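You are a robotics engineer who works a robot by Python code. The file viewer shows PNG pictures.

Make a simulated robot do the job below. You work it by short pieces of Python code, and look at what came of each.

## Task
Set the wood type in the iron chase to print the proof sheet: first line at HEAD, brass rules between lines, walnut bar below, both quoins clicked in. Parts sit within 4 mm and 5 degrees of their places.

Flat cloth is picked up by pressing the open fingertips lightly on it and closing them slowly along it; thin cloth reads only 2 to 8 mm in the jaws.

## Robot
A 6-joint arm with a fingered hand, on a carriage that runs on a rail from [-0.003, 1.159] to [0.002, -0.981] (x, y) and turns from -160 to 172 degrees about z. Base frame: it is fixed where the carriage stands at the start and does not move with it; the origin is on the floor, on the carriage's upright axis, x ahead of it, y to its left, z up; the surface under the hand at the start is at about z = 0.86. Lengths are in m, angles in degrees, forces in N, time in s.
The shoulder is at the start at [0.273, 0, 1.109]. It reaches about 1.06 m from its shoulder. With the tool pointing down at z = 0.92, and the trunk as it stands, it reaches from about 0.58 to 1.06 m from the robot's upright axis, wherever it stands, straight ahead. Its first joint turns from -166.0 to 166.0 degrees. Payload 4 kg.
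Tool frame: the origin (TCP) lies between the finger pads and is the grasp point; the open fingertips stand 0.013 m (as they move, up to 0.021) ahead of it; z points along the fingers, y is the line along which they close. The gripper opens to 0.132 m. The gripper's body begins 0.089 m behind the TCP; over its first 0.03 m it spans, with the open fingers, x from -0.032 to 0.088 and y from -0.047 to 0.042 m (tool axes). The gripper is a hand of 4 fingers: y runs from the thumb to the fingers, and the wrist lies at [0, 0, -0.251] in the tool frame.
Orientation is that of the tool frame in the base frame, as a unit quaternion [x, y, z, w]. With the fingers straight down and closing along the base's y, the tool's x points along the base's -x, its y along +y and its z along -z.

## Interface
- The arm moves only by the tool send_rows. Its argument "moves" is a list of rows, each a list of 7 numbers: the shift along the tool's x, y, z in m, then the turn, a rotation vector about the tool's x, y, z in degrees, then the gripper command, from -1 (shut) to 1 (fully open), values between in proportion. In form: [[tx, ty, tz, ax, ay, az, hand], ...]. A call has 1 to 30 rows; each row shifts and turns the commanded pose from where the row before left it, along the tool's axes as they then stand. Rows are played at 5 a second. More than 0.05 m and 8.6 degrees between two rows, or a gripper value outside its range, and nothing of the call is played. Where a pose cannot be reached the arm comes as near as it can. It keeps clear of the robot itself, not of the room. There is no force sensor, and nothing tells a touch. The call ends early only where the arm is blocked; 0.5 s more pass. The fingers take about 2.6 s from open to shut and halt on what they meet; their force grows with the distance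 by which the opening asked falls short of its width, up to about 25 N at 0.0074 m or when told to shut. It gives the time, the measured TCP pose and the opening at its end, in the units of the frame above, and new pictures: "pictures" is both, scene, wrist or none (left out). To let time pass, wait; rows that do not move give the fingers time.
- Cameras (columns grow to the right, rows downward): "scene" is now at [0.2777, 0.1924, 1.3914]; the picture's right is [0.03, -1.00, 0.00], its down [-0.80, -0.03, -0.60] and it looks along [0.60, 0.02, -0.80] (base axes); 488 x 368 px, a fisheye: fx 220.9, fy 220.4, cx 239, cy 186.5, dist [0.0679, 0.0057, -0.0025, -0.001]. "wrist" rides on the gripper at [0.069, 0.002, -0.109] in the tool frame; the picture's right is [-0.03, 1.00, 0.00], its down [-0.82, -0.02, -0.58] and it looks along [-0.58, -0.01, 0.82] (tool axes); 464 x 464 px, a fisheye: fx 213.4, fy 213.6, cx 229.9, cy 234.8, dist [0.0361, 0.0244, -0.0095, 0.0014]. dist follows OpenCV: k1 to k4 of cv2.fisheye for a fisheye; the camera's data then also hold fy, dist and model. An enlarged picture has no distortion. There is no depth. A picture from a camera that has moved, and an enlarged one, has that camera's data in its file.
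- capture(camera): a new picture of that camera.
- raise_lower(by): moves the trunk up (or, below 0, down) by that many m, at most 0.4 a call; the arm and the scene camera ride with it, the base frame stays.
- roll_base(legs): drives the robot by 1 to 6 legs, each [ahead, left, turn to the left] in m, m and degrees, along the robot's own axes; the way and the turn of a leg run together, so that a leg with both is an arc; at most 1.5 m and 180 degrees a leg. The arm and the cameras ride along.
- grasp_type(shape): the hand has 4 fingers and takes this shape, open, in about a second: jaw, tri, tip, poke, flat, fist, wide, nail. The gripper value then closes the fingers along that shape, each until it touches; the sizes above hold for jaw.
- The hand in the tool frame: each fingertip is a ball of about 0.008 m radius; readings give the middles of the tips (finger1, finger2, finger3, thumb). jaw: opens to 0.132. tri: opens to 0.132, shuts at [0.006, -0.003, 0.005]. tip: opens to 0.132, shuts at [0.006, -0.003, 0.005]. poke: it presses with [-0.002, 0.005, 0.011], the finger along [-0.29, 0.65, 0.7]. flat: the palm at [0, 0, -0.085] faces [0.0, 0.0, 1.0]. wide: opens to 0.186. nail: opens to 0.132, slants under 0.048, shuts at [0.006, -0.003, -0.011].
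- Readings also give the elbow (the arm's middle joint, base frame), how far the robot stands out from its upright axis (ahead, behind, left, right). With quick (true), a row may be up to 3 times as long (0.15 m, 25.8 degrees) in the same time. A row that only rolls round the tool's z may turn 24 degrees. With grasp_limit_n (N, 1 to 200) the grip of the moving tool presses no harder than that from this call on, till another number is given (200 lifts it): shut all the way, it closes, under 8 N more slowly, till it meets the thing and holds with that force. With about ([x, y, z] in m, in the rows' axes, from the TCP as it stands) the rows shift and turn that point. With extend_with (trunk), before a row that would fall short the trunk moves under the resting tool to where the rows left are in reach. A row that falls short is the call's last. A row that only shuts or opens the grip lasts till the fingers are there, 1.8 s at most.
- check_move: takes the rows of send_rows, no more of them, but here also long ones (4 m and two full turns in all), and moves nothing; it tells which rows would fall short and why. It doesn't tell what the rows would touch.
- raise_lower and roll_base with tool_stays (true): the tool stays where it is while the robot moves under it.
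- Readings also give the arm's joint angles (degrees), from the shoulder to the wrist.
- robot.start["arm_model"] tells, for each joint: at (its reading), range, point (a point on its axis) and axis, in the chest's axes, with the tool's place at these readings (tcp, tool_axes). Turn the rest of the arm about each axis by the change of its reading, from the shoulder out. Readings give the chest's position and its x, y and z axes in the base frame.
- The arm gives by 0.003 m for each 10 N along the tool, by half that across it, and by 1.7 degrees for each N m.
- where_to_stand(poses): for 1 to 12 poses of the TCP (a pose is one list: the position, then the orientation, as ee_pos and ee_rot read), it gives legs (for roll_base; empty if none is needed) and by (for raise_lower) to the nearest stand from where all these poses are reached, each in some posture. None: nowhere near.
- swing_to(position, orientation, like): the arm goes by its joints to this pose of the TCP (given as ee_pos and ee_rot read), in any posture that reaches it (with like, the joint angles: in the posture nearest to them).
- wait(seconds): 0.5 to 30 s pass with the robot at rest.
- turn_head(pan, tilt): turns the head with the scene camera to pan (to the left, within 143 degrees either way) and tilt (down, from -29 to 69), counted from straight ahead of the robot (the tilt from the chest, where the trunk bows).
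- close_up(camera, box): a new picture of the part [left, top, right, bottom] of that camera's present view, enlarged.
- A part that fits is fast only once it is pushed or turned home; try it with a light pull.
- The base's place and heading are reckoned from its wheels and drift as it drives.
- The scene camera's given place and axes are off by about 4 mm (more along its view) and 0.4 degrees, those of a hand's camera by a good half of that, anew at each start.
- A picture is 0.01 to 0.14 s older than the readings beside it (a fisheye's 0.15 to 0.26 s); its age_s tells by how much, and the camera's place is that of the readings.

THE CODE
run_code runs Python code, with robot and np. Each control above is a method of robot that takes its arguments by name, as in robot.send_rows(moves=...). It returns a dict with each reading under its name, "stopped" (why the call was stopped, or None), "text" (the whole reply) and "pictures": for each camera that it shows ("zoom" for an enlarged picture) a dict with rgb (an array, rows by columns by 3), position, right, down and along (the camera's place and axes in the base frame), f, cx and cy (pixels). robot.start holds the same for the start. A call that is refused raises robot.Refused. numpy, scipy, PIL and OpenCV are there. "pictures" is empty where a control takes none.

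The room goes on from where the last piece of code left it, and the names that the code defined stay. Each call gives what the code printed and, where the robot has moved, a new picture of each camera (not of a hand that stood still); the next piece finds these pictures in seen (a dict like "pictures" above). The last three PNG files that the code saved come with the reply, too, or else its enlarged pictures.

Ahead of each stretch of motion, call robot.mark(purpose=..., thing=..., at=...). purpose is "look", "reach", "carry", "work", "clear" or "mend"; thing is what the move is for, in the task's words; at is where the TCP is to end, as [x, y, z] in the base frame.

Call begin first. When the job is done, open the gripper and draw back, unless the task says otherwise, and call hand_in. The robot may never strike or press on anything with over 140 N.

Request:
begin()

```text
The code runs in /workdir/runs/start0.
time_s: 0.0
ee_pos: [0.4811, 0.2873, 1.1812]
ee_rot: [0.0, 1.0, 0.0, 0.0]
grip_width: 0.1319
shape: jaw
fingertips: [[0.0182, 0.0739, 0.0058], [-0.0185, 0.0748, 0.0052], [-0.0175, -0.0734, 0.0049], [0.0179, -0.0745, 0.005]]
joint angles: [-54.2, -6.7, 0.0, 118.6, 0.0, 68.1, -35.8]
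elbow: [0.2652, -0.0078, 1.5349]
trunk travel left (down, up): [-0.425, 0.203]
robot x, y, heading: [0.0005, -0.0021, -0.1]
stands out: [0.538, 0.3, 1.39, 1.211]
chest position: [0.2724, -0.0008, 1.11]
chest axes: [[1.0, 0.0, 0.0], [0.0, 1.0, 0.0], [0.0, 0.0, 1.0]]
head pan, tilt: [1.8, 53.1]
at 0 s; pictures: scene, wrist
```

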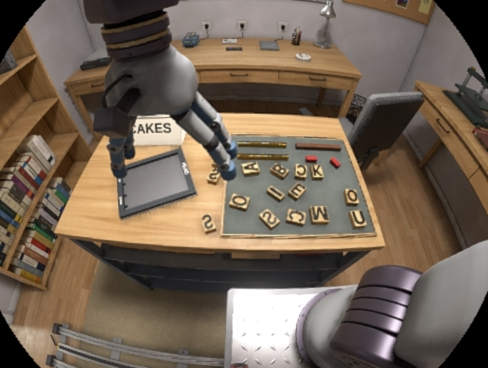

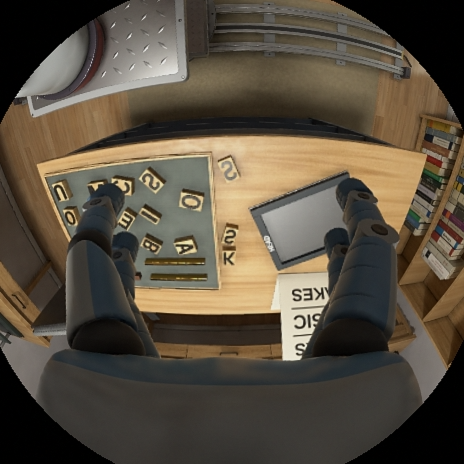

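```python
import json
print(robot.start.keys())
for k,v in robot.start.items():
    if k not in('pictures',): print(k, v)
for c,p in robot.start['pictures'].items():
    print(c,{k:(v if k!='rgb' else v.shape) for k,v in p.items()})
from PIL import Image
def save(p,name,scale=1):
    im=Image.fromarray(p['rgb'])
    if scale!=1: im=im.resize((int(im.width*scale),int(im.height*scale)),Image.LANCZOS)
    im.save(name)
z1=robot.close_up(camera='scene',box=[200,120,390,250])['pictures']['zoom']
z2=robot.close_up(camera='wrist',box=[230,150,400,370])['pictures']['zoom']
z3=robot.close_up(camera='scene',box=[100,100,240,240])['pictures']['zoom']
for z in (z1,z2,z3): print({k:(v if k!='rgb' else v.shape) for k,v in z.items()})
```

```text
dict_keys(['stopped', 'text', 'time_s', 'ee_pos', 'ee_rot', 'grip_width', 'shape', 'fingertips', 'joint angles', 'elbow', 'trunk travel left (down, up)', 'robot x, y, heading', 'stands out', 'chest position', 'chest axes', 'head pan, tilt', 'pictures', 'arm_model'])
stopped None
text time_s: 0.0
ee_pos: [0.4811, 0.2873, 1.1812]
ee_rot: [0.0, 1.0, 0.0, 0.0]
grip_width: 0.1319
shape: jaw
fingertips: [[0.0182, 0.0739, 0.0058], [-0.0185, 0.0748, 0.0052], [-0.0175, -0.0734, 0.0049], [0.0179, -0.0745, 0.005]]
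joint angles: [-54.2, -6.7, 0.0, 118.6, 0.0, 68.1, -35.8]
elbow: [0.2652, -0.0078, 1.5349]
trunk travel left (down, up): [-0.425, 0.203]
robot x, y, heading: [0.0005, -0.0021, -0.1]
stands out: [0.538, 0.3, 1.39, 1.211]
chest position: [0.2724, -0.0008, 1.11]
chest axes: [[1.0, 0.0, 0.0], [0.0, 1.0, 0.0], [0.0, 0.0, 1.0]]
head pan, tilt: [1.8, 53.1]
time_s 0.0
ee_pos [0.4811, 0.2873, 1.1812]
ee_rot [0.0, 1.0, 0.0, 0.0]
grip_width 0.1319
shape jaw
fingertips [[0.0182, 0.0739, 0.0058], [-0.0185, 0.0748, 0.0052], [-0.0175, -0.0734, 0.0049], [0.0179, -0.0745, 0.005]]
joint angles [-54.2, -6.7, 0.0, 118.6, 0.0, 68.1, -35.8]
elbow [0.2652, -0.0078, 1.5349]
trunk travel left (down, up) [-0.425, 0.203]
robot x, y, heading [0.0005, -0.0021, -0.1]
stands out [0.538, 0.3, 1.39, 1.211]
chest position [0.2724, -0.0008, 1.11]
chest axes [[1.0, 0.0, 0.0], [0.0, 1.0, 0.0], [0.0, 0.0, 1.0]]
head pan, tilt [1.8, 53.1]
arm_model {'at': [-54.2, -6.71, 0.0, 118.59, 0.0, 68.12, -35.8], 'range': [[-164.0, 164.0], [-84.0, 118.0], [0.0, 0.0], [2.0, 147.0], [-164.0, 164.0], [-115.0, 115.0], [-172.0, 172.0]], 'point': [[0.0, 0.0, -0.1625], [0.0, 0.0, 0.0], [-0.0087, -0.0121, 0.1263], [-0.0057, -0.008, 0.4258], [0.0683, 0.0947, 0.4181], [0.2071, 0.2871, 0.3229], [0.2071, 0.2871, 0.2529]], 'axis': [[0.0, 0.0, -1.0], [-0.811, 0.585, 0.0], [0.0, 0.0, 0.0], [-0.811, 0.585, 0.0], [0.5429, 0.7526, -0.3725], [-0.811, 0.585, 0.0], [0.0001, 0.0, -1.0]], 'slides': [False, False, False, False, False, False, False], 'tcp': [0.2071, 0.2871, 0.0715], 'tool_axes': [[-1.0, 0.0, -0.0001], [0.0, 1.0, 0.0], [0.0001, 0.0, -1.0]]}
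scene {'position': array([0.2777, 0.1924, 1.3914]), 'right': array([ 0.0318, -0.9995,  0.    ]), 'down': array([-0.7994, -0.0254, -0.6003]), 'along': array([ 0.6   ,  0.0191, -0.7998]), 'f': 220.9, 'cx': 239.0, 'cy': 186.5, 'fy': 220.4, 'dist': array([ 0.0679,  0.0057, -0.0025, -0.001 ]), 'model': 'fisheye', 'age_s': 0.202, 'rgb': (368, 488, 3)}
wrist {'position': array([0.4115, 0.2899, 1.289 ]), 'right': array([0.0266, 0.9997, 0.0019]), 'down': array([ 0.8158, -0.0228,  0.5779]), 'along': array([ 0.5778, -0.0138, -0.8161]), 'f': 213.4, 'cx': 229.9, 'cy': 234.8, 'fy': 213.6, 'dist': array([ 0.0361,  0.0244, -0.0095,  0.0014]), 'model': 'fisheye', 'age_s': 0.228, 'rgb': (464, 464, 3)}
{'position': array([0.2777, 0.1924, 1.3914]), 'right': array([ 0.0318, -0.9995,  0.    ]), 'down': array([-0.7994, -0.0254, -0.6003]), 'along': array([ 0.6   ,  0.0191, -0.7998]), 'f': 494.5, 'cx': 90.2, 'cy': 248.0, 'age_s': 0.202, 'rgb': (488, 488, 3)}
{'position': array([0.4115, 0.2899, 1.289 ]), 'right': array([0.0266, 0.9997, 0.0019]), 'down': array([ 0.8158, -0.0228,  0.5779]), 'along': array([ 0.5778, -0.0138, -0.8161]), 'f': 325.5, 'cx': 45.5, 'cy': 168.1, 'age_s': 0.228, 'rgb': (464, 464, 3)}
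{'position': array([0.2777, 0.1924, 1.3914]), 'right': array([ 0.0318, -0.9995,  0.    ]), 'down': array([-0.7994, -0.0254, -0.6003]), 'along': array([ 0.6   ,  0.0191, -0.7998]), 'f': 656.9, 'cx': 484.6, 'cy': 304.4, 'age_s': 0.202, 'rgb': (488, 488, 3)}
at 0 s; pictures: 002_zoom.png, 003_zoom.png, 004_zoom.png
```

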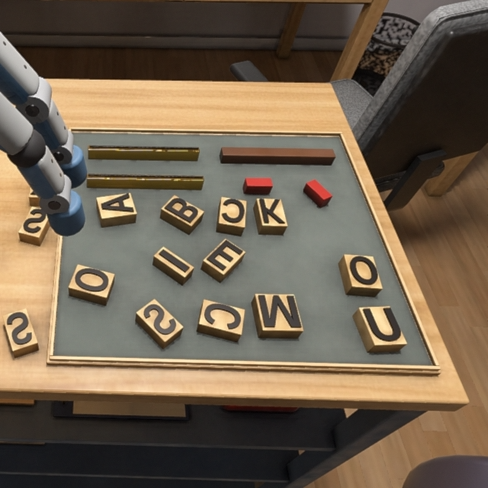

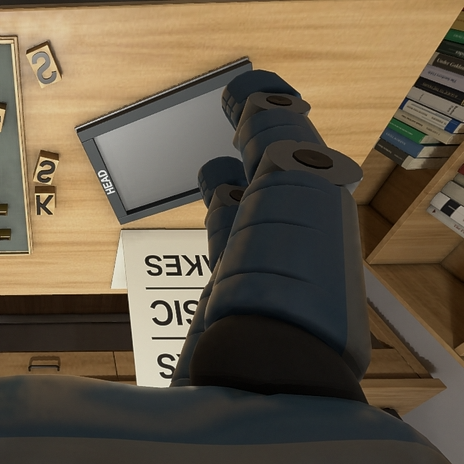

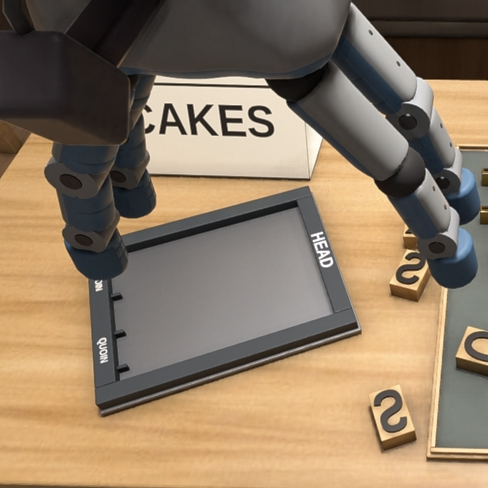

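```python
import cv2, os
from scipy.spatial.transform import Rotation as R
def axes(p): return np.array([p['right'],p['down'],p['along']],float)
def proj(p,P):
    P=np.atleast_2d(np.asarray(P,float)); c=(P-p['position'])@axes(p).T
    if p.get('model')=='fisheye':
        r=np.hypot(c[:,0],c[:,1]); th=np.arctan2(r,c[:,2]); k=p['dist']
        td=th*(1+k[0]*th**2+k[1]*th**4+k[2]*th**6+k[3]*th**8)
        s=td/np.maximum(r,1e-12)
        return np.stack([p['cx']+p['f']*c[:,0]*s,p['cy']+p.get('fy',p['f'])*c[:,1]*s],1)
    return np.stack([p['cx']+p['f']*c[:,0]/c[:,2],p['cy']+p['f']*c[:,1]/c[:,2]],1)
def ray(p,uv):
    uv=np.atleast_2d(np.asarray(uv,float))
    x=(uv[:,0]-p['cx'])/p['f']; y=(uv[:,1]-p['cy'])/p.get('fy',p['f'])
    if p.get('model')=='fisheye':
        td=np.hypot(x,y); th=td.copy(); k=p['dist']
        for _ in range(20):
            th=td/(1+k[0]*th**2+k[1]*th**4+k[2]*th**6+k[3]*th**8)
        s=np.sin(th)/np.maximum(td,1e-12); d=np.stack([x*s,y*s,np.cos(th)],1)
    else:
        d=np.stack([x,y,np.ones_like(x)],1); d/=np.linalg.norm(d,axis=1)[:,None]
    return d@axes(p)
def onz(p,uv,z):
    d=ray(p,uv); t=(z-p['position'][2])/d[:,2]
    return p['position']+d*t[:,None]
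def zoom(cam,box): return robot.close_up(camera=cam,box=[int(b) for b in box])['pictures']['zoom']
a=zoom('wrist',[265,260,345,370]); b=zoom('wrist',[240,165,365,280]); c=zoom('scene',[110,140,205,230])
```

```text
at 0 s; pictures: 005_zoom.png, 006_zoom.png, 007_zoom.png
```

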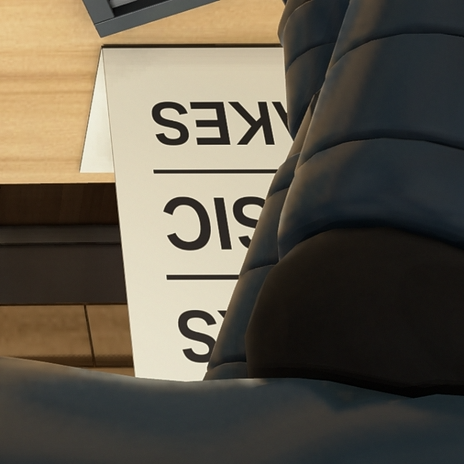

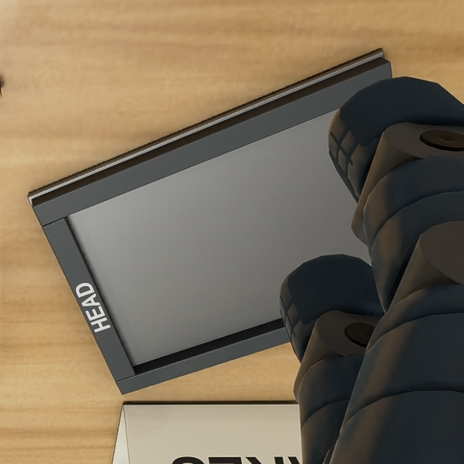

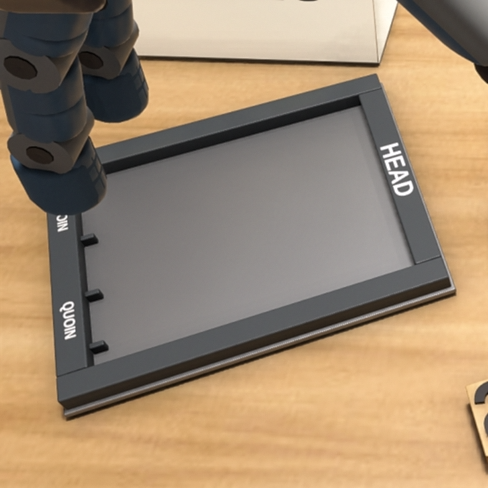

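```python
def ortho(ps,xr,yr,z,res=0.0005):
    # image: up = +x, left = +y
    xs=np.arange(xr[1],xr[0],-res); ys=np.arange(yr[1],yr[0],-res)
    X,Y=np.meshgrid(xs,ys,indexing='ij'); P=np.stack([X.ravel(),Y.ravel(),np.full(X.size,z)],1)
    out=np.zeros(X.shape+(3,),np.uint8); best=np.full(X.shape,-1e9)
    if isinstance(ps,dict): ps=[ps]
    for p in ps:
        uv=proj(p,P).astype(np.float32); u=uv[:,0].reshape(X.shape); v=uv[:,1].reshape(X.shape)
        h,w=p['rgb'].shape[:2]
        m=np.minimum(np.minimum(u,w-1-u),np.minimum(v,h-1-v))
        sc=np.where(m>=0,p['f']+m*1e-3,-1e9)
        im=cv2.remap(p['rgb'],u,v,cv2.INTER_CUBIC)
        k=sc>best; out[k]=im[k]; best[k]=sc[k]
    return out
def grid(im,xr,yr,res,step=0.05,lab=True):
    im=im.copy()
    for x in np.arange(np.ceil(xr[0]/step)*step,xr[1],step):
        r=int(round((xr[1]-x)/res)); cv2.line(im,(0,r),(12,r),(255,0,0),1); cv2.putText(im,'%.2f'%x,(14,r+4),0,0.4,(255,0,0),1)
        for y in np.arange(np.ceil(yr[0]/step)*step,yr[1],step):
            c=int(round((yr[1]-y)/res)); cv2.drawMarker(im,(c,r),(255,0,255),cv2.MARKER_CROSS,6,1)
    for y in np.arange(np.ceil(yr[0]/step)*step,yr[1],step):
        c=int(round((yr[1]-y)/res)); cv2.line(im,(c,0),(c,12),(255,0,0),1); cv2.putText(im,'%.2f'%y,(c-14,24),0,0.4,(255,0,0),1)
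    return im
def tiles(cam,box,size):
    l,t,r,b=box; nx=int(np.ceil((r-l)/(size*0.85))); ny=int(np.ceil((b-t)/(size*0.85))); out=[]
    for cx in np.linspace(l+size/2,r-size/2,nx) if nx>1 else [(l+r)/2]:
        for cy in np.linspace(t+size/2,b-size/2,ny) if ny>1 else [(t+b)/2]:
            out.append(zoom(cam,[cx-size/2,cy-size/2,cx+size/2,cy+size/2]))
    return out
S0=tiles('scene',[100,120,390,250],75)
W0=tiles('wrist',[40,140,380,310],85)
print(len(S0),len(W0),S0[0]['f'],W0[0]['f'])
xr=(0.42,0.92); yr=(-0.25,0.6)
Image.fromarray(grid(ortho(S0,xr,yr,0.86,0.0006),xr,yr,0.0006)).save('a.png')
Image.fromarray(grid(ortho(W0,xr,yr,0.86,0.0006),xr,yr,0.0006)).save('b.png')
```

```text
15 15 1142.1 642.4
at 0 s; pictures: a.png, b.png
```

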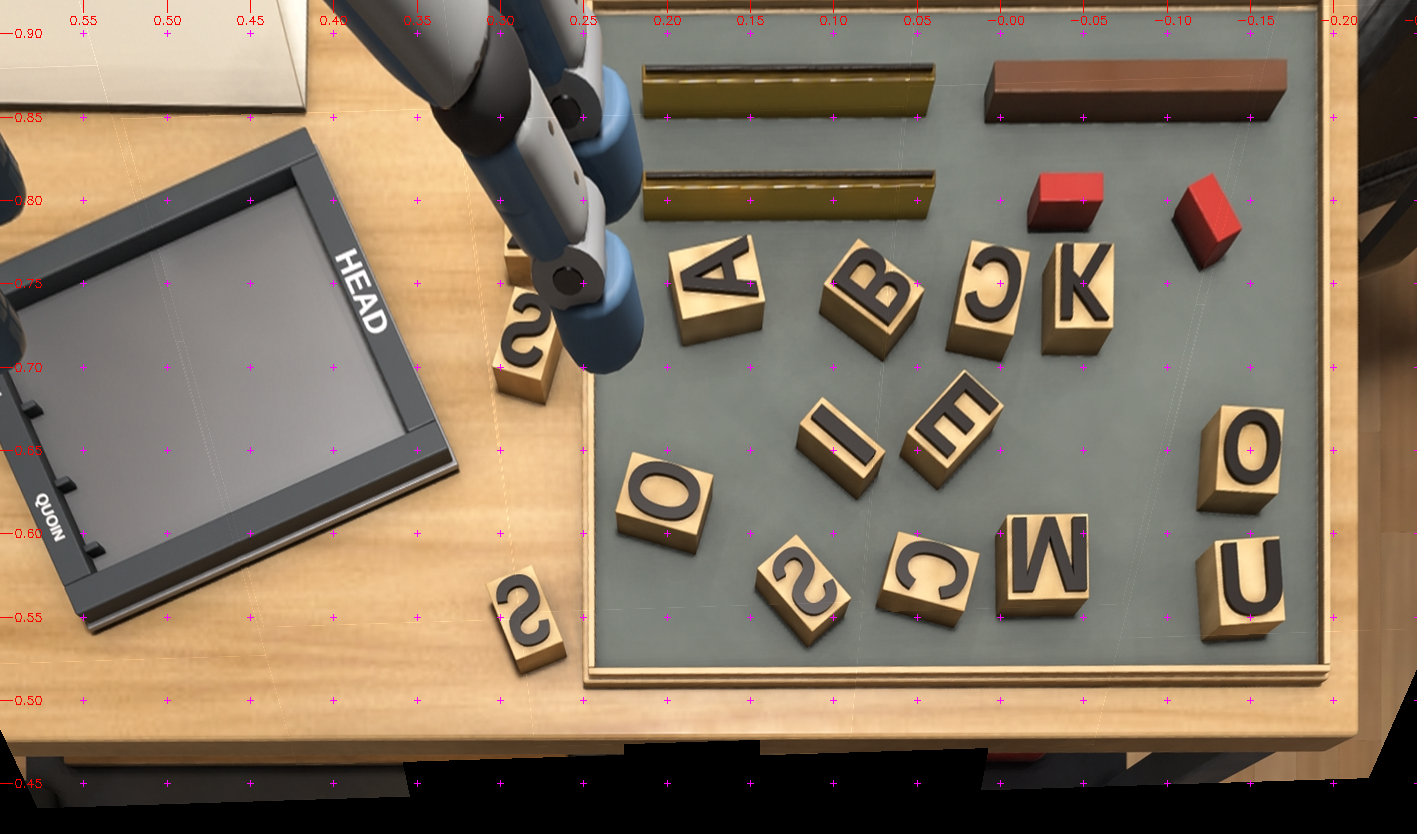

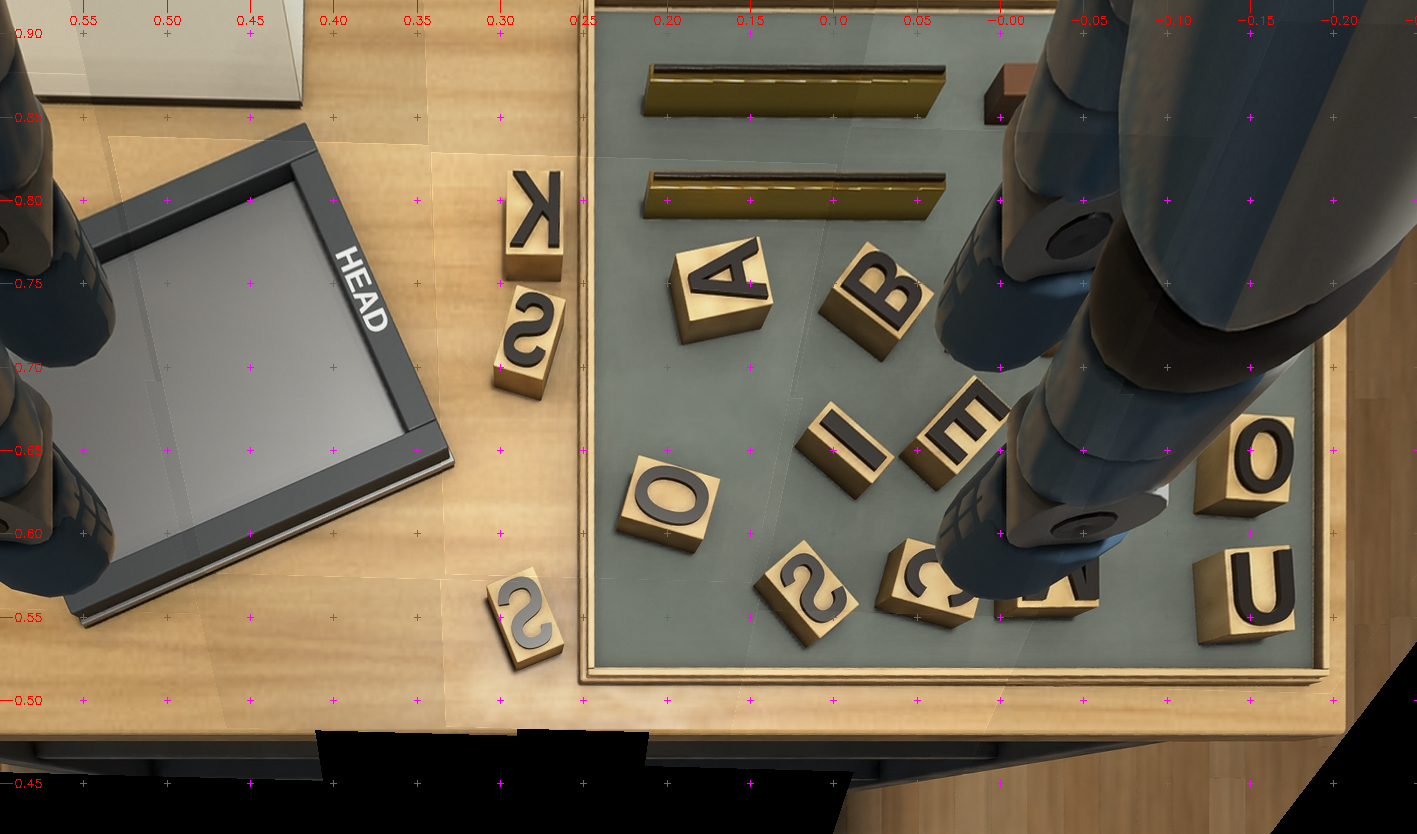

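```python
def zat(cam,P,size,ref=None):
    if ref is None: ref=robot.capture(camera=cam)['pictures'][cam]
    u,v=proj(ref,P)[0]; h,w=ref['rgb'].shape[:2]
    u=np.clip(u,size/2,w-size/2); v=np.clip(v,size/2,h-size/2)
    return zoom(cam,[round(u-size/2),round(v-size/2),round(u-size/2)+size,round(v-size/2)+size])
sc0=robot.start['pictures']['scene']; wr0=robot.start['pictures']['wrist']
za=zat('scene',[0.60,0.55,0.87],40,sc0); zb=zat('scene',[0.80,-0.08,0.87],46,sc0); zc=zat('scene',[0.80,0.06,0.87],46,sc0)
save(za,'a.png',2); save(zb,'b.png',2); save(zc,'c.png',2)
print(za['f'],zb['f'])
```

```text
1820.5 1820.5
at 0 s; pictures: a.png, b.png, c.png
```

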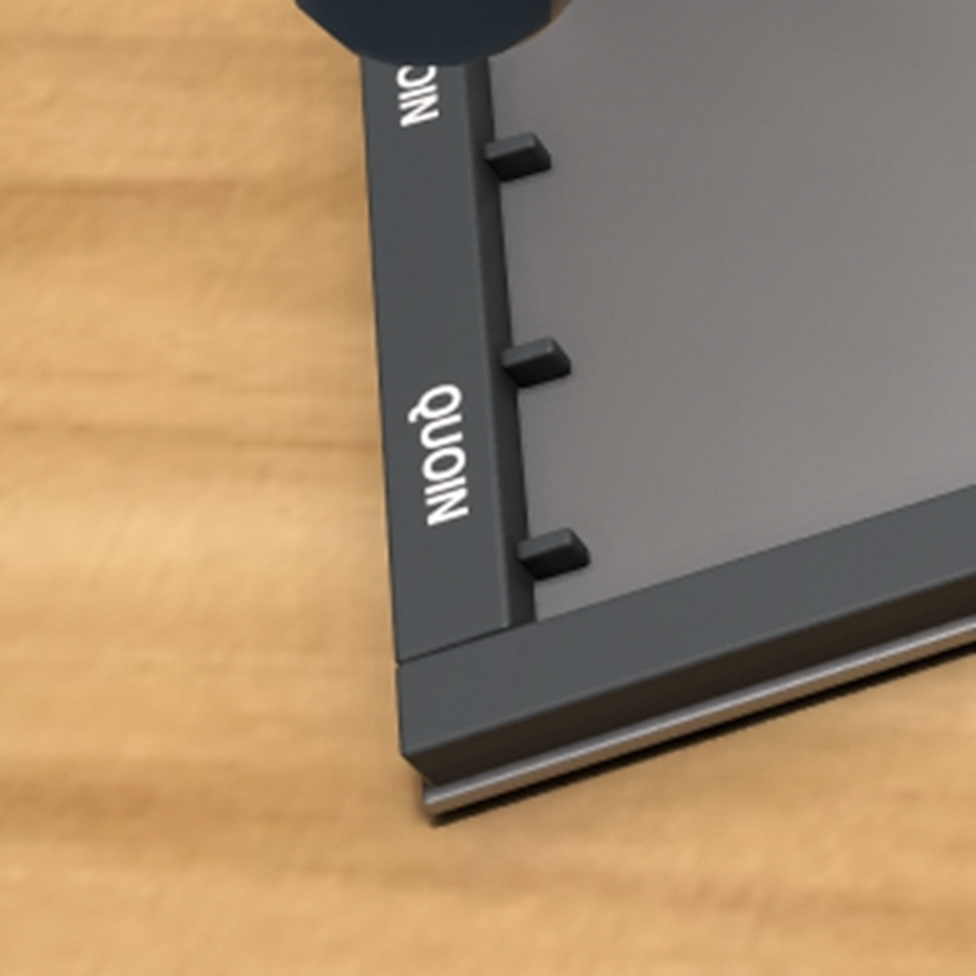

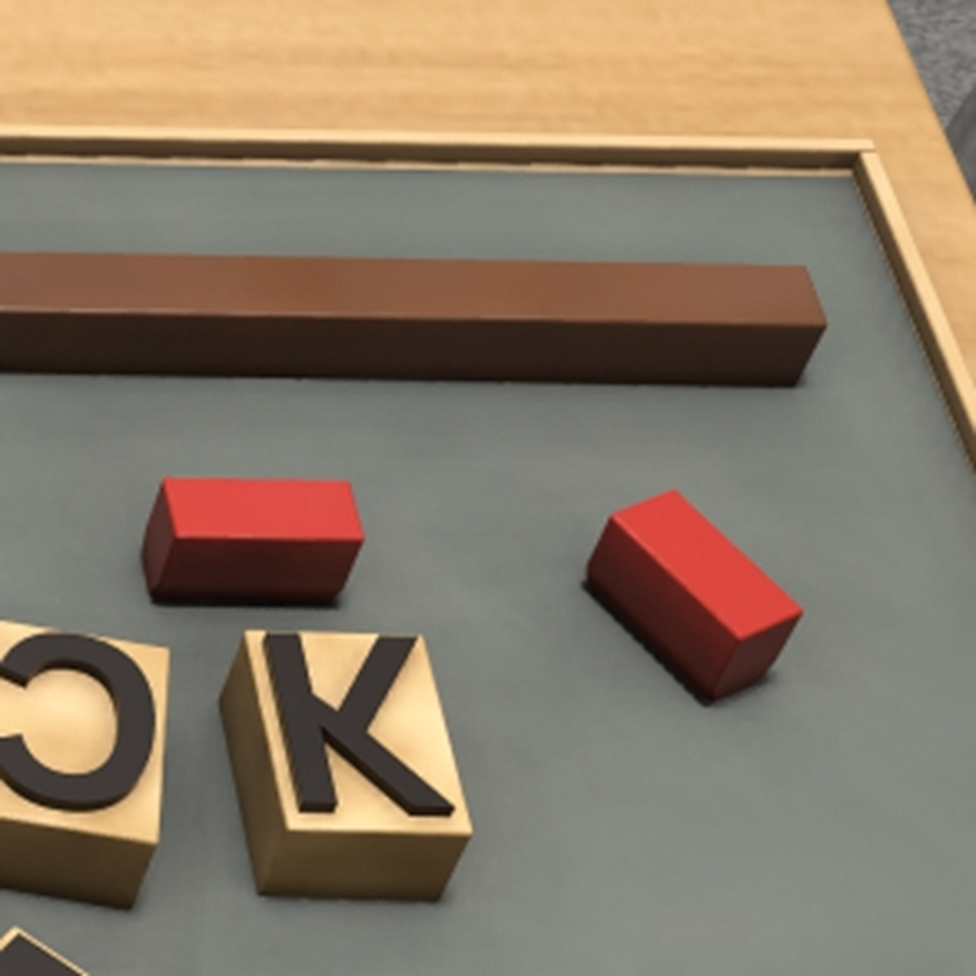

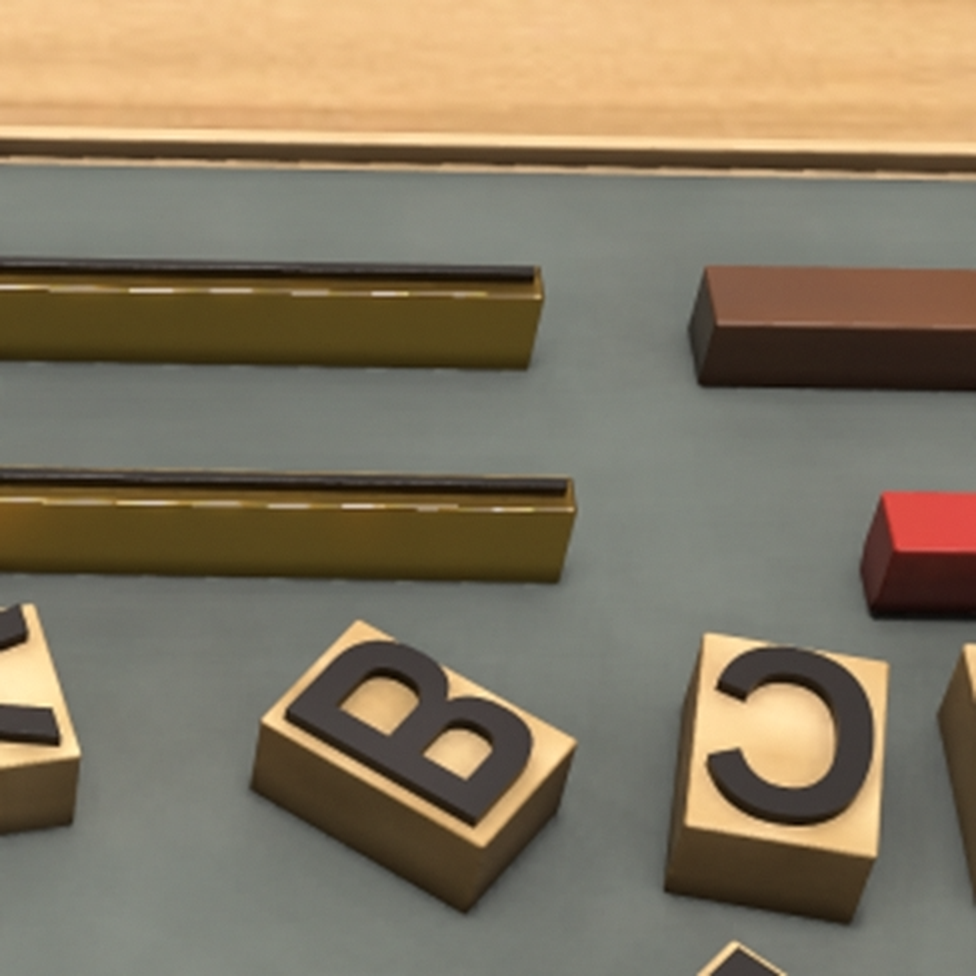

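```python
def half(uv): return (np.array(uv,float)+0.5)/2-0.5
def vheight(p,bot,top,z0):
    B=onz(p,half(bot),z0)[0]; d=ray(p,half(top))[0]; o=p['position']
    t=np.dot(B[:2]-o[:2],d[:2])/np.dot(d[:2],d[:2]); return B.round(4),round(o[2]+t*d[2]-z0,4)
z0=0.863
print('K',vheight(zb,(258,893),(287,830),z0),vheight(zb,(441,899),(472,835),z0))
print('B',vheight(zc,(466,911),(483,846),z0))
print('quoin',vheight(zb,(337,602),(363,541),z0),vheight(zb,(710,702),(739,641),z0))
print('bar',vheight(zb,(799,385),(826,325),z0))
print('rule',vheight(zc,(559,581),(576,511),z0))
print('chase outer',vheight(za,(436,822),(402,753),0.86), vheight(za,(428,788),(402,753),0.865))
def tri(obs):
    A=np.zeros((3,3)); b=np.zeros(3)
    for p,uv in obs:
        d=ray(p,uv)[0]; M=np.eye(3)-np.outer(d,d); A+=M; b+=M@p['position']
    X=np.linalg.solve(A,b); return X,[np.linalg.norm(np.cross(X-p['position'],ray(p,uv)[0])) for p,uv in obs]
xr=(0.50,0.90); yr=(-0.2,0.32)
Image.fromarray(grid(ortho(S0,xr,yr,0.885,0.0004),xr,yr,0.0004)).save('a.png')
Image.fromarray(grid(ortho(W0,xr,yr,0.885,0.0004),xr,yr,0.0004)).save('b.png')
```

```text
K (array([ 0.7053, -0.0236,  0.863 ]), np.float64(0.0185)) (array([ 0.7049, -0.0572,  0.863 ]), np.float64(0.0185))
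B (array([0.7013, 0.0712, 0.863 ]), np.float64(0.0189))
quoin (array([ 0.7796, -0.0518,  0.863 ]), np.float64(0.0172)) (array([ 0.7555, -0.119 ,  0.863 ]), np.float64(0.0169))
bar (array([ 0.8444, -0.1591,  0.863 ]), np.float64(0.0162))
rule (array([0.786 , 0.0453, 0.863 ]), np.float64(0.0196))
chase outer (array([0.5398, 0.5441, 0.86  ]), np.float64(0.0183)) (array([0.5433, 0.5444, 0.865 ]), np.float64(0.0105))
at 0 s; pictures: a.png, b.png
```

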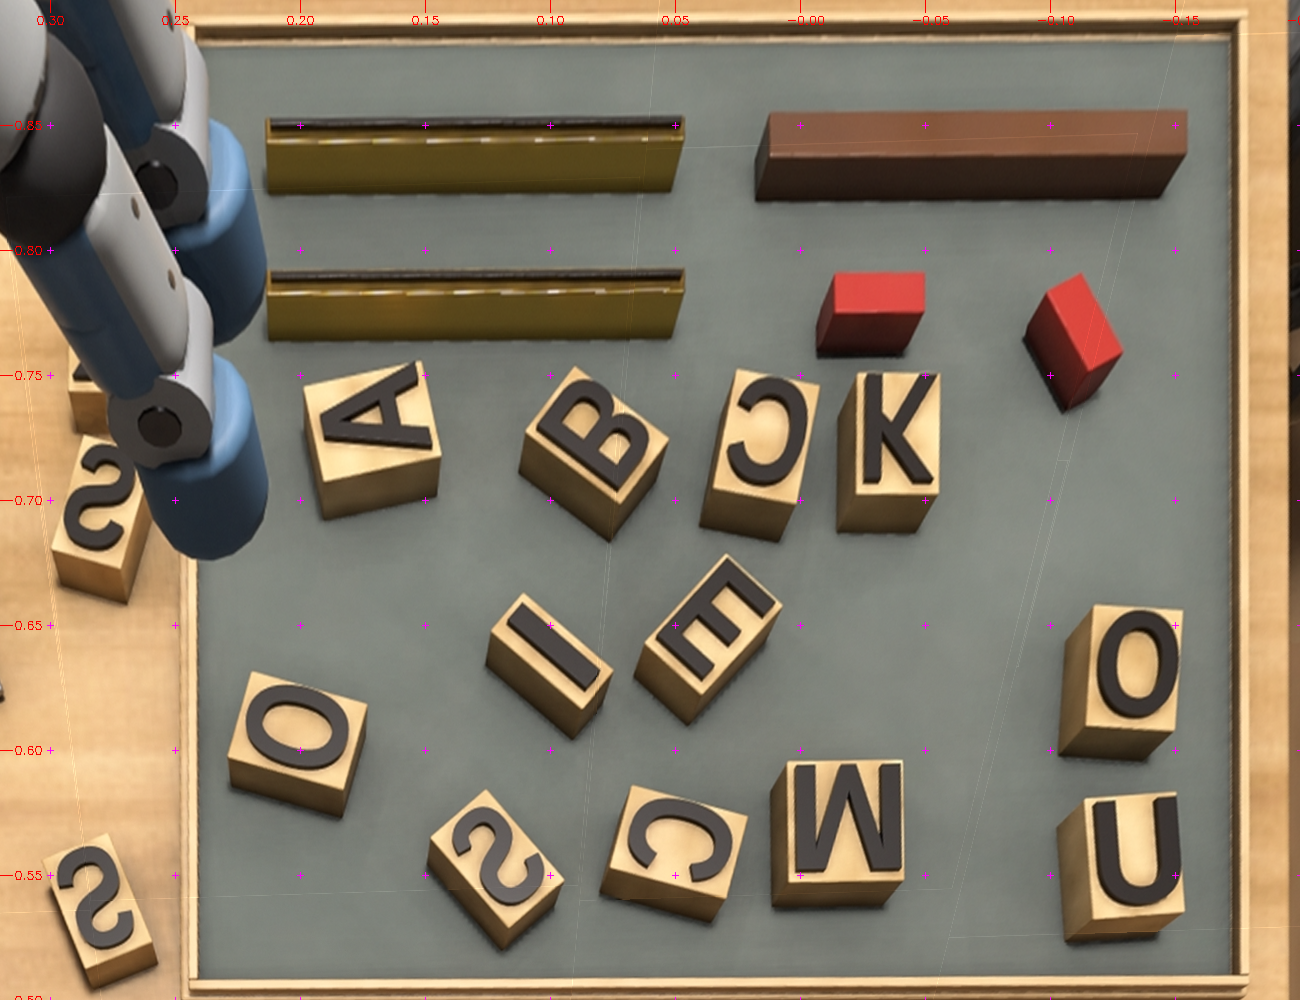

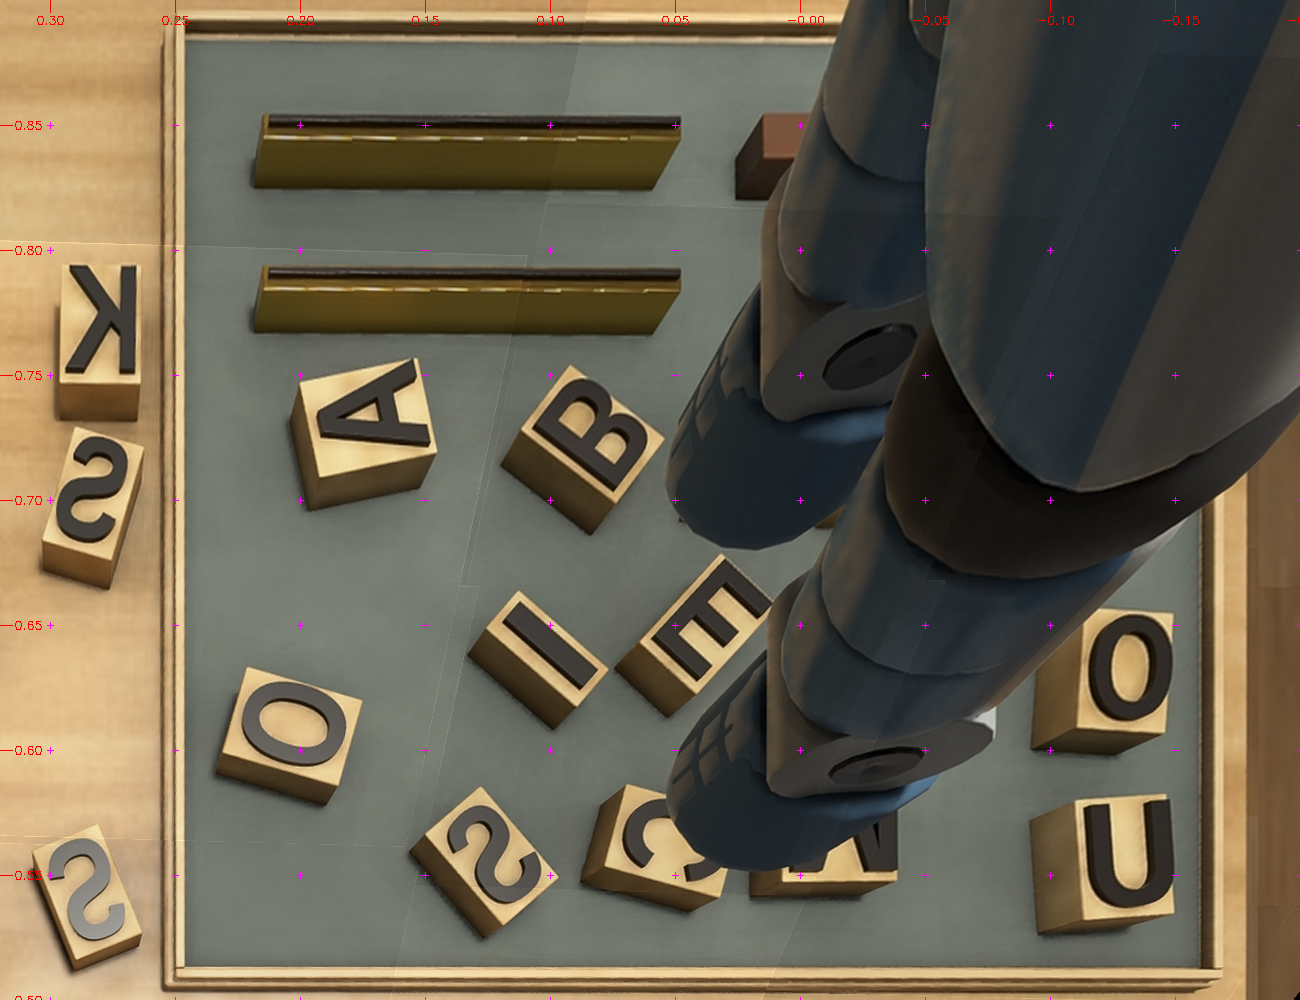

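```python
Sc=tiles('scene',[110,140,205,225],42); Wc=tiles('wrist',[240,165,365,280],50)
print(len(Sc),len(Wc),Sc[0]['f'],Wc[0]['f'])
xr=(0.52,0.86); yr=(0.30,0.66)
Image.fromarray(grid(ortho(Sc+S0,xr,yr,0.876,0.0003),xr,yr,0.0003)).save('a.png')
Image.fromarray(grid(ortho(Wc+W0,xr,yr,0.876,0.0003),xr,yr,0.0003)).save('b.png')
```

```text
9 9 1820.5 1731.0
at 0 s; pictures: a.png, b.png
```

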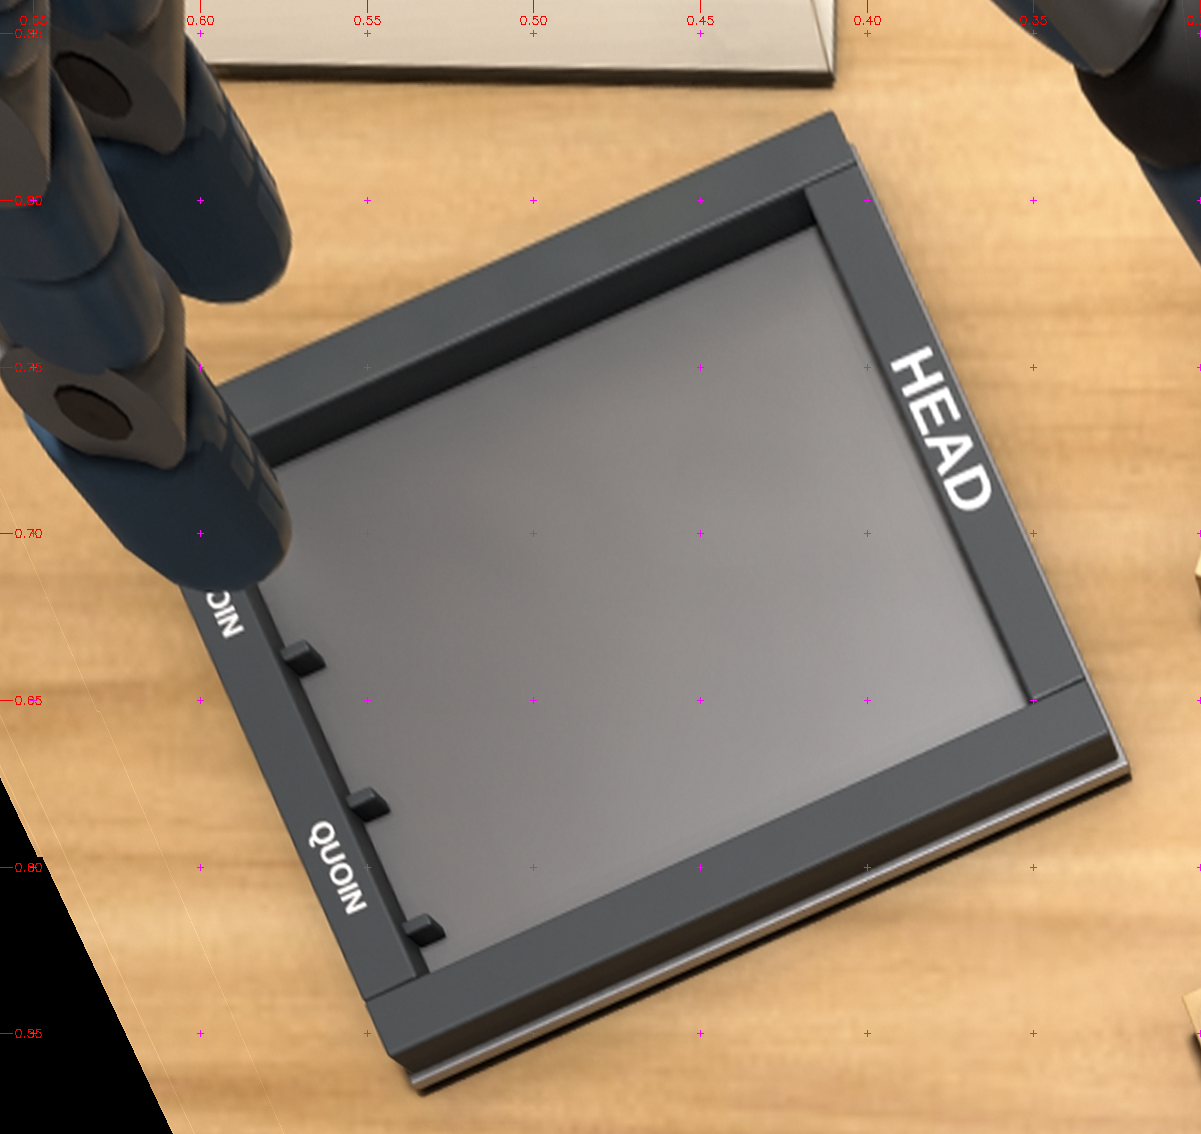

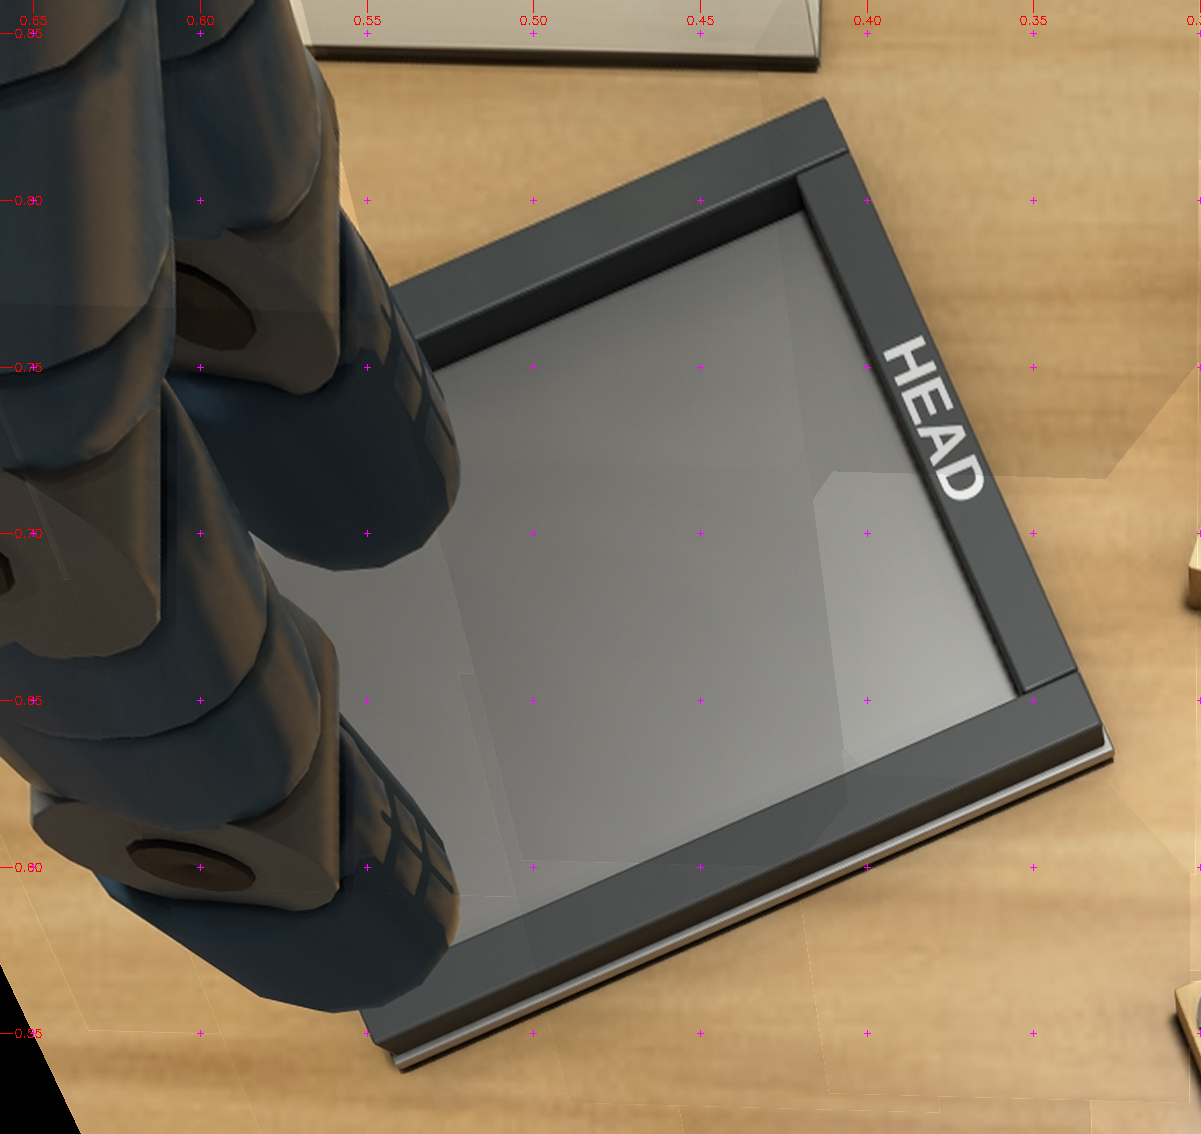

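```python
from scipy.optimize import least_squares
from scipy.ndimage import map_coordinates, gaussian_filter
def box_edges(x,y,yaw,l,w,z0,h,campos,top_only=False):
    # l along yaw direction, w across
    a=np.array([np.cos(yaw),np.sin(yaw),0]); b=np.array([-np.sin(yaw),np.cos(yaw),0]); c=np.array([x,y,z0]); up=np.array([0,0,h])
    cs=[c+a*l/2+b*w/2,c-a*l/2+b*w/2,c-a*l/2-b*w/2,c+a*l/2-b*w/2]; ns=[b,-a,-b,a]
    E=[(cs[i]+up,cs[(i+1)%4]+up) for i in range(4)]+[(cs[i],cs[(i+1)%4]) for i in range(4)]+[(cs[i],cs[i]+up) for i in range(4)]
    vis=[np.dot(ns[i],campos-cs[i])/np.linalg.norm(campos-cs[i])>0.12 for i in range(4)]
    V=[True]*4+[v and not top_only for v in vis]+[(vis[i] or vis[i-1]) and not top_only for i in range(4)]
    return E,V
def smooth(p):
    if '_s' not in p: p['_s']=gaussian_filter(p['rgb'].astype(np.float32),(0.8,0.8,0))
    return p['_s']
def find_edges(view,E,V,rng,step=0.002,trim=0.002,thr=4):
    obs=[]
    for ei,((A,B),v) in enumerate(zip(E,V)):
        if not v: continue
        L=np.linalg.norm(B-A); n=max(2,int((L-2*trim)/step)); ts=np.linspace(trim/L,1-trim/L,n)
        P=A+ts[:,None]*(B-A); best=np.full(n,-1e9); idx=np.full(n,-1)
        for k,p in enumerate(view):
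            uv=proj(p,P); h,w=p['rgb'].shape[:2]; m=np.minimum(np.minimum(uv[:,0],w-1-uv[:,0]),np.minimum(uv[:,1],h-1-uv[:,1]))
            sc=np.where(m>12,p['f']+m*1e-3,-1e9); kk=sc>best; best[kk]=sc[kk]; idx[kk]=k
        for t,X,k in zip(ts,P,idx):
            if k<0: continue
            p=view[k]; uv=proj(p,[X,X+(B-A)/L*1e-4]); d=uv[1]-uv[0]; d/=np.linalg.norm(d); nn=np.array([-d[1],d[0]])
            mpp=np.linalg.norm(X-p['position'])/p['f']; r=max(2.0,rng/mpp); s=np.arange(-r-1,r+1.01,0.5)
            im=smooth(p); prof=0
            for o in (-1.5,0,1.5):
                q=uv[0]+s[:,None]*nn+o*d
                prof=prof+np.stack([map_coordinates(im[...,c],[q[:,1],q[:,0]],order=1,mode='nearest') for c in range(3)],1)/3
            g=np.linalg.norm(prof[2:]-prof[:-2],axis=1); ss=s[1:-1]
            pk=[i for i in range(1,len(g)-1) if g[i]>=g[i-1] and g[i]>g[i+1] and g[i]>thr]
            if not pk: continue
            i=max(pk,key=lambda i:np.sqrt(g[i])*np.exp(-0.5*(ss[i]/(0.7*r))**2))
            off=0.5*(g[i-1]-g[i+1])/(g[i-1]-2*g[i]+g[i+1]-1e-9)*0.5
            obs.append((ei,t,ray(p,uv[0]+(ss[i]+off)*nn)[0]))
    return obs
def edge_res(obs,E,o,Rc=None):
    if not obs: return np.zeros(0)
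    ei=np.array([q[0] for q in obs]); D=np.array([q[2] for q in obs]); t=np.array([q[1] for q in obs])
    if Rc is not None: D=D@Rc.T
    Ea=np.array(E); A=Ea[ei,0]; B=Ea[ei,1]
    n=np.cross(A-o,B-o); n/=np.linalg.norm(n,axis=1)[:,None]
    return np.sum(n*D,1)*np.linalg.norm(A+t[:,None]*(B-A)-o,axis=1)
def fit(model,p0,free,views,rngs=(0.002,0.0012,0.0008),step=0.002,thr=4):
    p=np.array(p0,float); free=list(free)
    for rg in rngs:
        O=[find_edges(v,*model(p,v[0]['position']),rg,step,thr=thr) for v in views]
        def f(q):
            pp=p.copy(); pp[free]=q
            return np.concatenate([edge_res(o,model(pp,v[0]['position'])[0],v[0]['position']) for o,v in zip(O,views)]+[(q-p[free])*0.02])*1000
        s=least_squares(f,p[free],loss='cauchy',f_scale=0.25,x_scale=0.001); p[free]=s.x
    r=f(s.x); return p,np.median(np.abs(r)),len(r),O
def boxm(p,cp): return box_edges(*p,cp)
def px2w(c,r): return np.array([0.90-r*0.0004,0.32-c*0.0004])
C0={'A':[(304,386),(324,480),(441,455),(421,362)],'B':[(669,439),(618,505),(525,433),(576,367)],
'C1':[(736,369),(820,384),(800,503),(716,488)],'K1':[(940,493),(856,493),(856,373),(940,373)],
'I':[(523,593),(490,631),(580,710),(613,671)],'E':[(702,694),(645,642),(726,553),(783,605)],
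'O1':[(252,671),(228,755),(344,788),(368,704)],'S1':[(485,790),(431,836),(510,927),(564,880)],
'C2':[(632,785),(610,868),(727,900),(748,817)],'M':[(904,880),(787,880),(787,760),(904,760)],
'O2':[(1093,604),(1184,610),(1175,731),(1084,725)],'U':[(1085,798),(1176,792),(1185,912),(1094,919)],
'S2':[(42,858),(108,834),(150,947),(84,972)],'S3':[(75,427),(145,446),(115,562),(45,543)],'K2':[(60,263),(142,265),(140,386),(58,384)],
'R1':[(267,268),(267,292),(684,292),(684,268)],'R2':[(267,117),(267,141),(684,139),(684,115)],'BAR':[(770,112),(770,156),(1187,154),(1187,110)],
'Q1':[(835,272),(835,313),(925,313),(925,272)],'Q2':[(1044,293),(1081,273),(1123,352),(1086,372)]}
St=tiles('scene',[195,135,375,240],42); Wt=tiles('wrist',[45,150,250,290],50)
SV0=St+Sc+S0; WV0=Wt+Wc+W0
PS={};PW={}
for k,cs in C0.items():
    h={'R':0.0196,'Q':0.017}.get(k[0],0.0162 if k=='BAR' else 0.019)
    z0=0.860 if k in('S2','S3','K2') else 0.863
    ref=WV0 if k in('S3','K2') else SV0; o=ref[0]['position']
    w=np.array([px2w(*c) for c in cs]); w=o[:2]+(w-o[:2])*(o[2]-z0-h)/(o[2]-0.885)
    c=w.mean(0); u=(w[0]+w[1]-w[2]-w[3])/2; ww=(np.linalg.norm(w[0]-w[1])+np.linalg.norm(w[2]-w[3]))/2
    p0=[c[0],c[1],np.arctan2(u[1],u[0]),np.linalg.norm(u),ww,z0,h]
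    p,m,n,_=fit(boxm,p0,[0,1,2,3,4,6],[ref],rngs=(0.0012,0.0008,0.0006),step=0.0015); PS[k]=p
    print(k,p[:2].round(4),round(np.degrees(p[2]),1),(p[3:]*1000).round(1),round(m,2),n)
```

```text
A [0.7335 0.1713] 102.2 [ 48.4  39.1 863.   20.1] 0.04 177
B [0.728  0.0808] -127.3 [ 48.5  33.  863.   19.8] 0.05 171
C1 [0.7273 0.0128] -11.4 [ 48.7  34.2 863.   19.8] 0.05 142
K1 [ 0.7283 -0.0401] 179.4 [ 48.4  33.2 863.   20. ] 0.06 176
I [0.6413 0.0989] 49.3 [ 48.4  20.1 863.   19.9] 0.04 145
E [0.6521 0.0338] 137.8 [ 49.1  31.2 863.   19.7] 0.04 172
O1 [0.6109 0.2013] 74.0 [ 48.6  36.  863.   17.6] 0.05 181
S1 [0.5596 0.1207] 40.8 [ 48.6  29.9 863.   17. ] 0.03 161
C2 [0.5657 0.0474] 74.9 [ 48.6  34.5 863.   17.6] 0.03 150
M [ 0.5745 -0.0204] 180.7 [ 48.9  46.8 863.   16.9] 0.07 191
O2 [ 0.6342 -0.1349] -3.9 [ 48.6  35.8 863.   20. ] 0.06 186
U [ 0.5601 -0.1362] 4.0 [ 48.6  37.2 863.   18. ] 0.06 182
S2 [0.5413 0.2821] 22.2 [ 47.5  29.1 860.   22.1] 0.04 131
S3 [0.7059 0.2827] -16.3 [ 48.   29.  860.   20.6] 0.07 169
K2 [0.7748 0.2797] -0.7 [ 47.9  32.6 860.   19.9] 0.06 136
R1 [0.7896 0.1297] 90.3 [168.3   9.6 863.   19.9] 0.07 359
R2 [0.851  0.1299] 90.3 [168.4  10.2 863.   19.7] 0.06 361
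BAR [ 0.852  -0.0736] 90.4 [168.6  18.  863.   17.4] 0.05 383
Q1 [ 0.7887 -0.0343] 89.8 [ 36.4  16.  863.   16.3] 0.1 106
Q2 [ 0.7741 -0.1158] 28.2 [ 36.3  16.  863.   19. ] 0.1 117
at 0 s; pictures: 094_zoom.png, 095_zoom.png, 096_zoom.png
```

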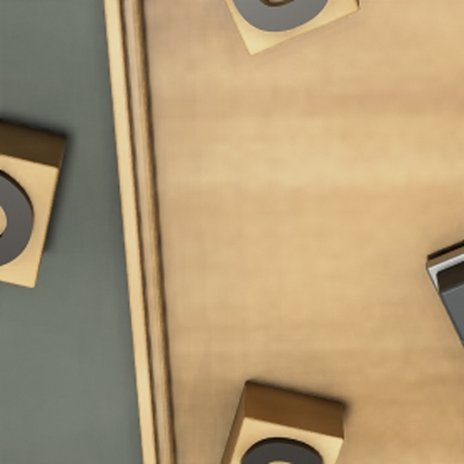

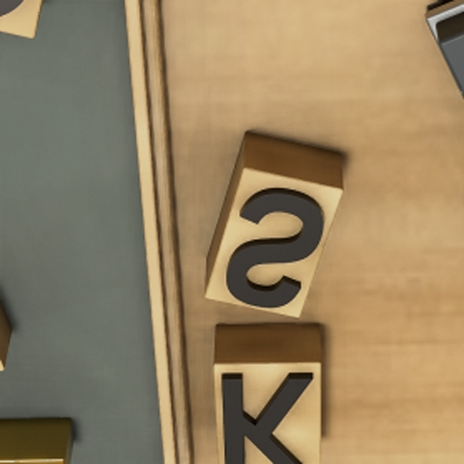

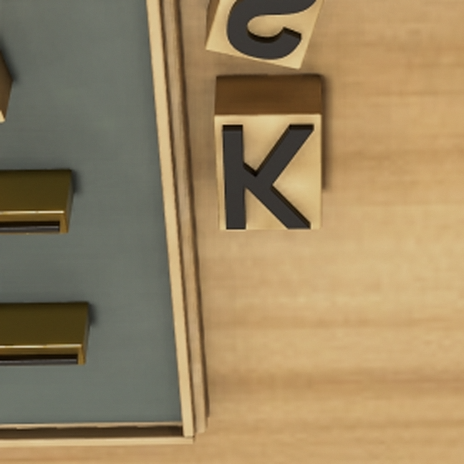

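```python
def patch(view,c,yaw,half_l,half_w,res=0.0002):
    a=np.array([np.cos(yaw),np.sin(yaw),0]); b=np.array([-np.sin(yaw),np.cos(yaw),0])
    U,Vv=np.meshgrid(np.arange(half_l,-half_l,-res),np.arange(half_w,-half_w,-res),indexing='ij')
    P=np.asarray(c)+U.ravel()[:,None]*a+Vv.ravel()[:,None]*b
    out=np.zeros(U.shape+(3,),np.uint8); best=np.full(U.shape,-1e9)
    for p in view:
        uv=proj(p,P).astype(np.float32); u=uv[:,0].reshape(U.shape); v=uv[:,1].reshape(U.shape); h,w=p['rgb'].shape[:2]
        m=np.minimum(np.minimum(u,w-1-u),np.minimum(v,h-1-v)); sc=np.where(m>=0,p['f']+m*1e-3,-1e9); k=sc>best
        if k.any(): im=cv2.remap(p['rgb'],u,v,cv2.INTER_CUBIC); out[k]=im[k]; best[k]=sc[k]
    return out
rows=[]
for line in (['S1','K2','O1','O2','B'],['C1','I','S2','U','M'],['S3','E','K1','A','C2']):
    r=[]
    for k in line:
        p=PS[k]; v=WV0 if k in('S3','K2') else SV0
        im=patch(v,[p[0],p[1],p[5]+p[6]+0.002],p[2],0.028,0.027).copy(); cv2.putText(im,k,(3,16),0,0.6,(255,0,0),2); r.append(im)
    rows.append(np.hstack(r))
Image.fromarray(np.vstack(rows)).save('a.png')
```

```text
at 0 s; pictures: a.png
```

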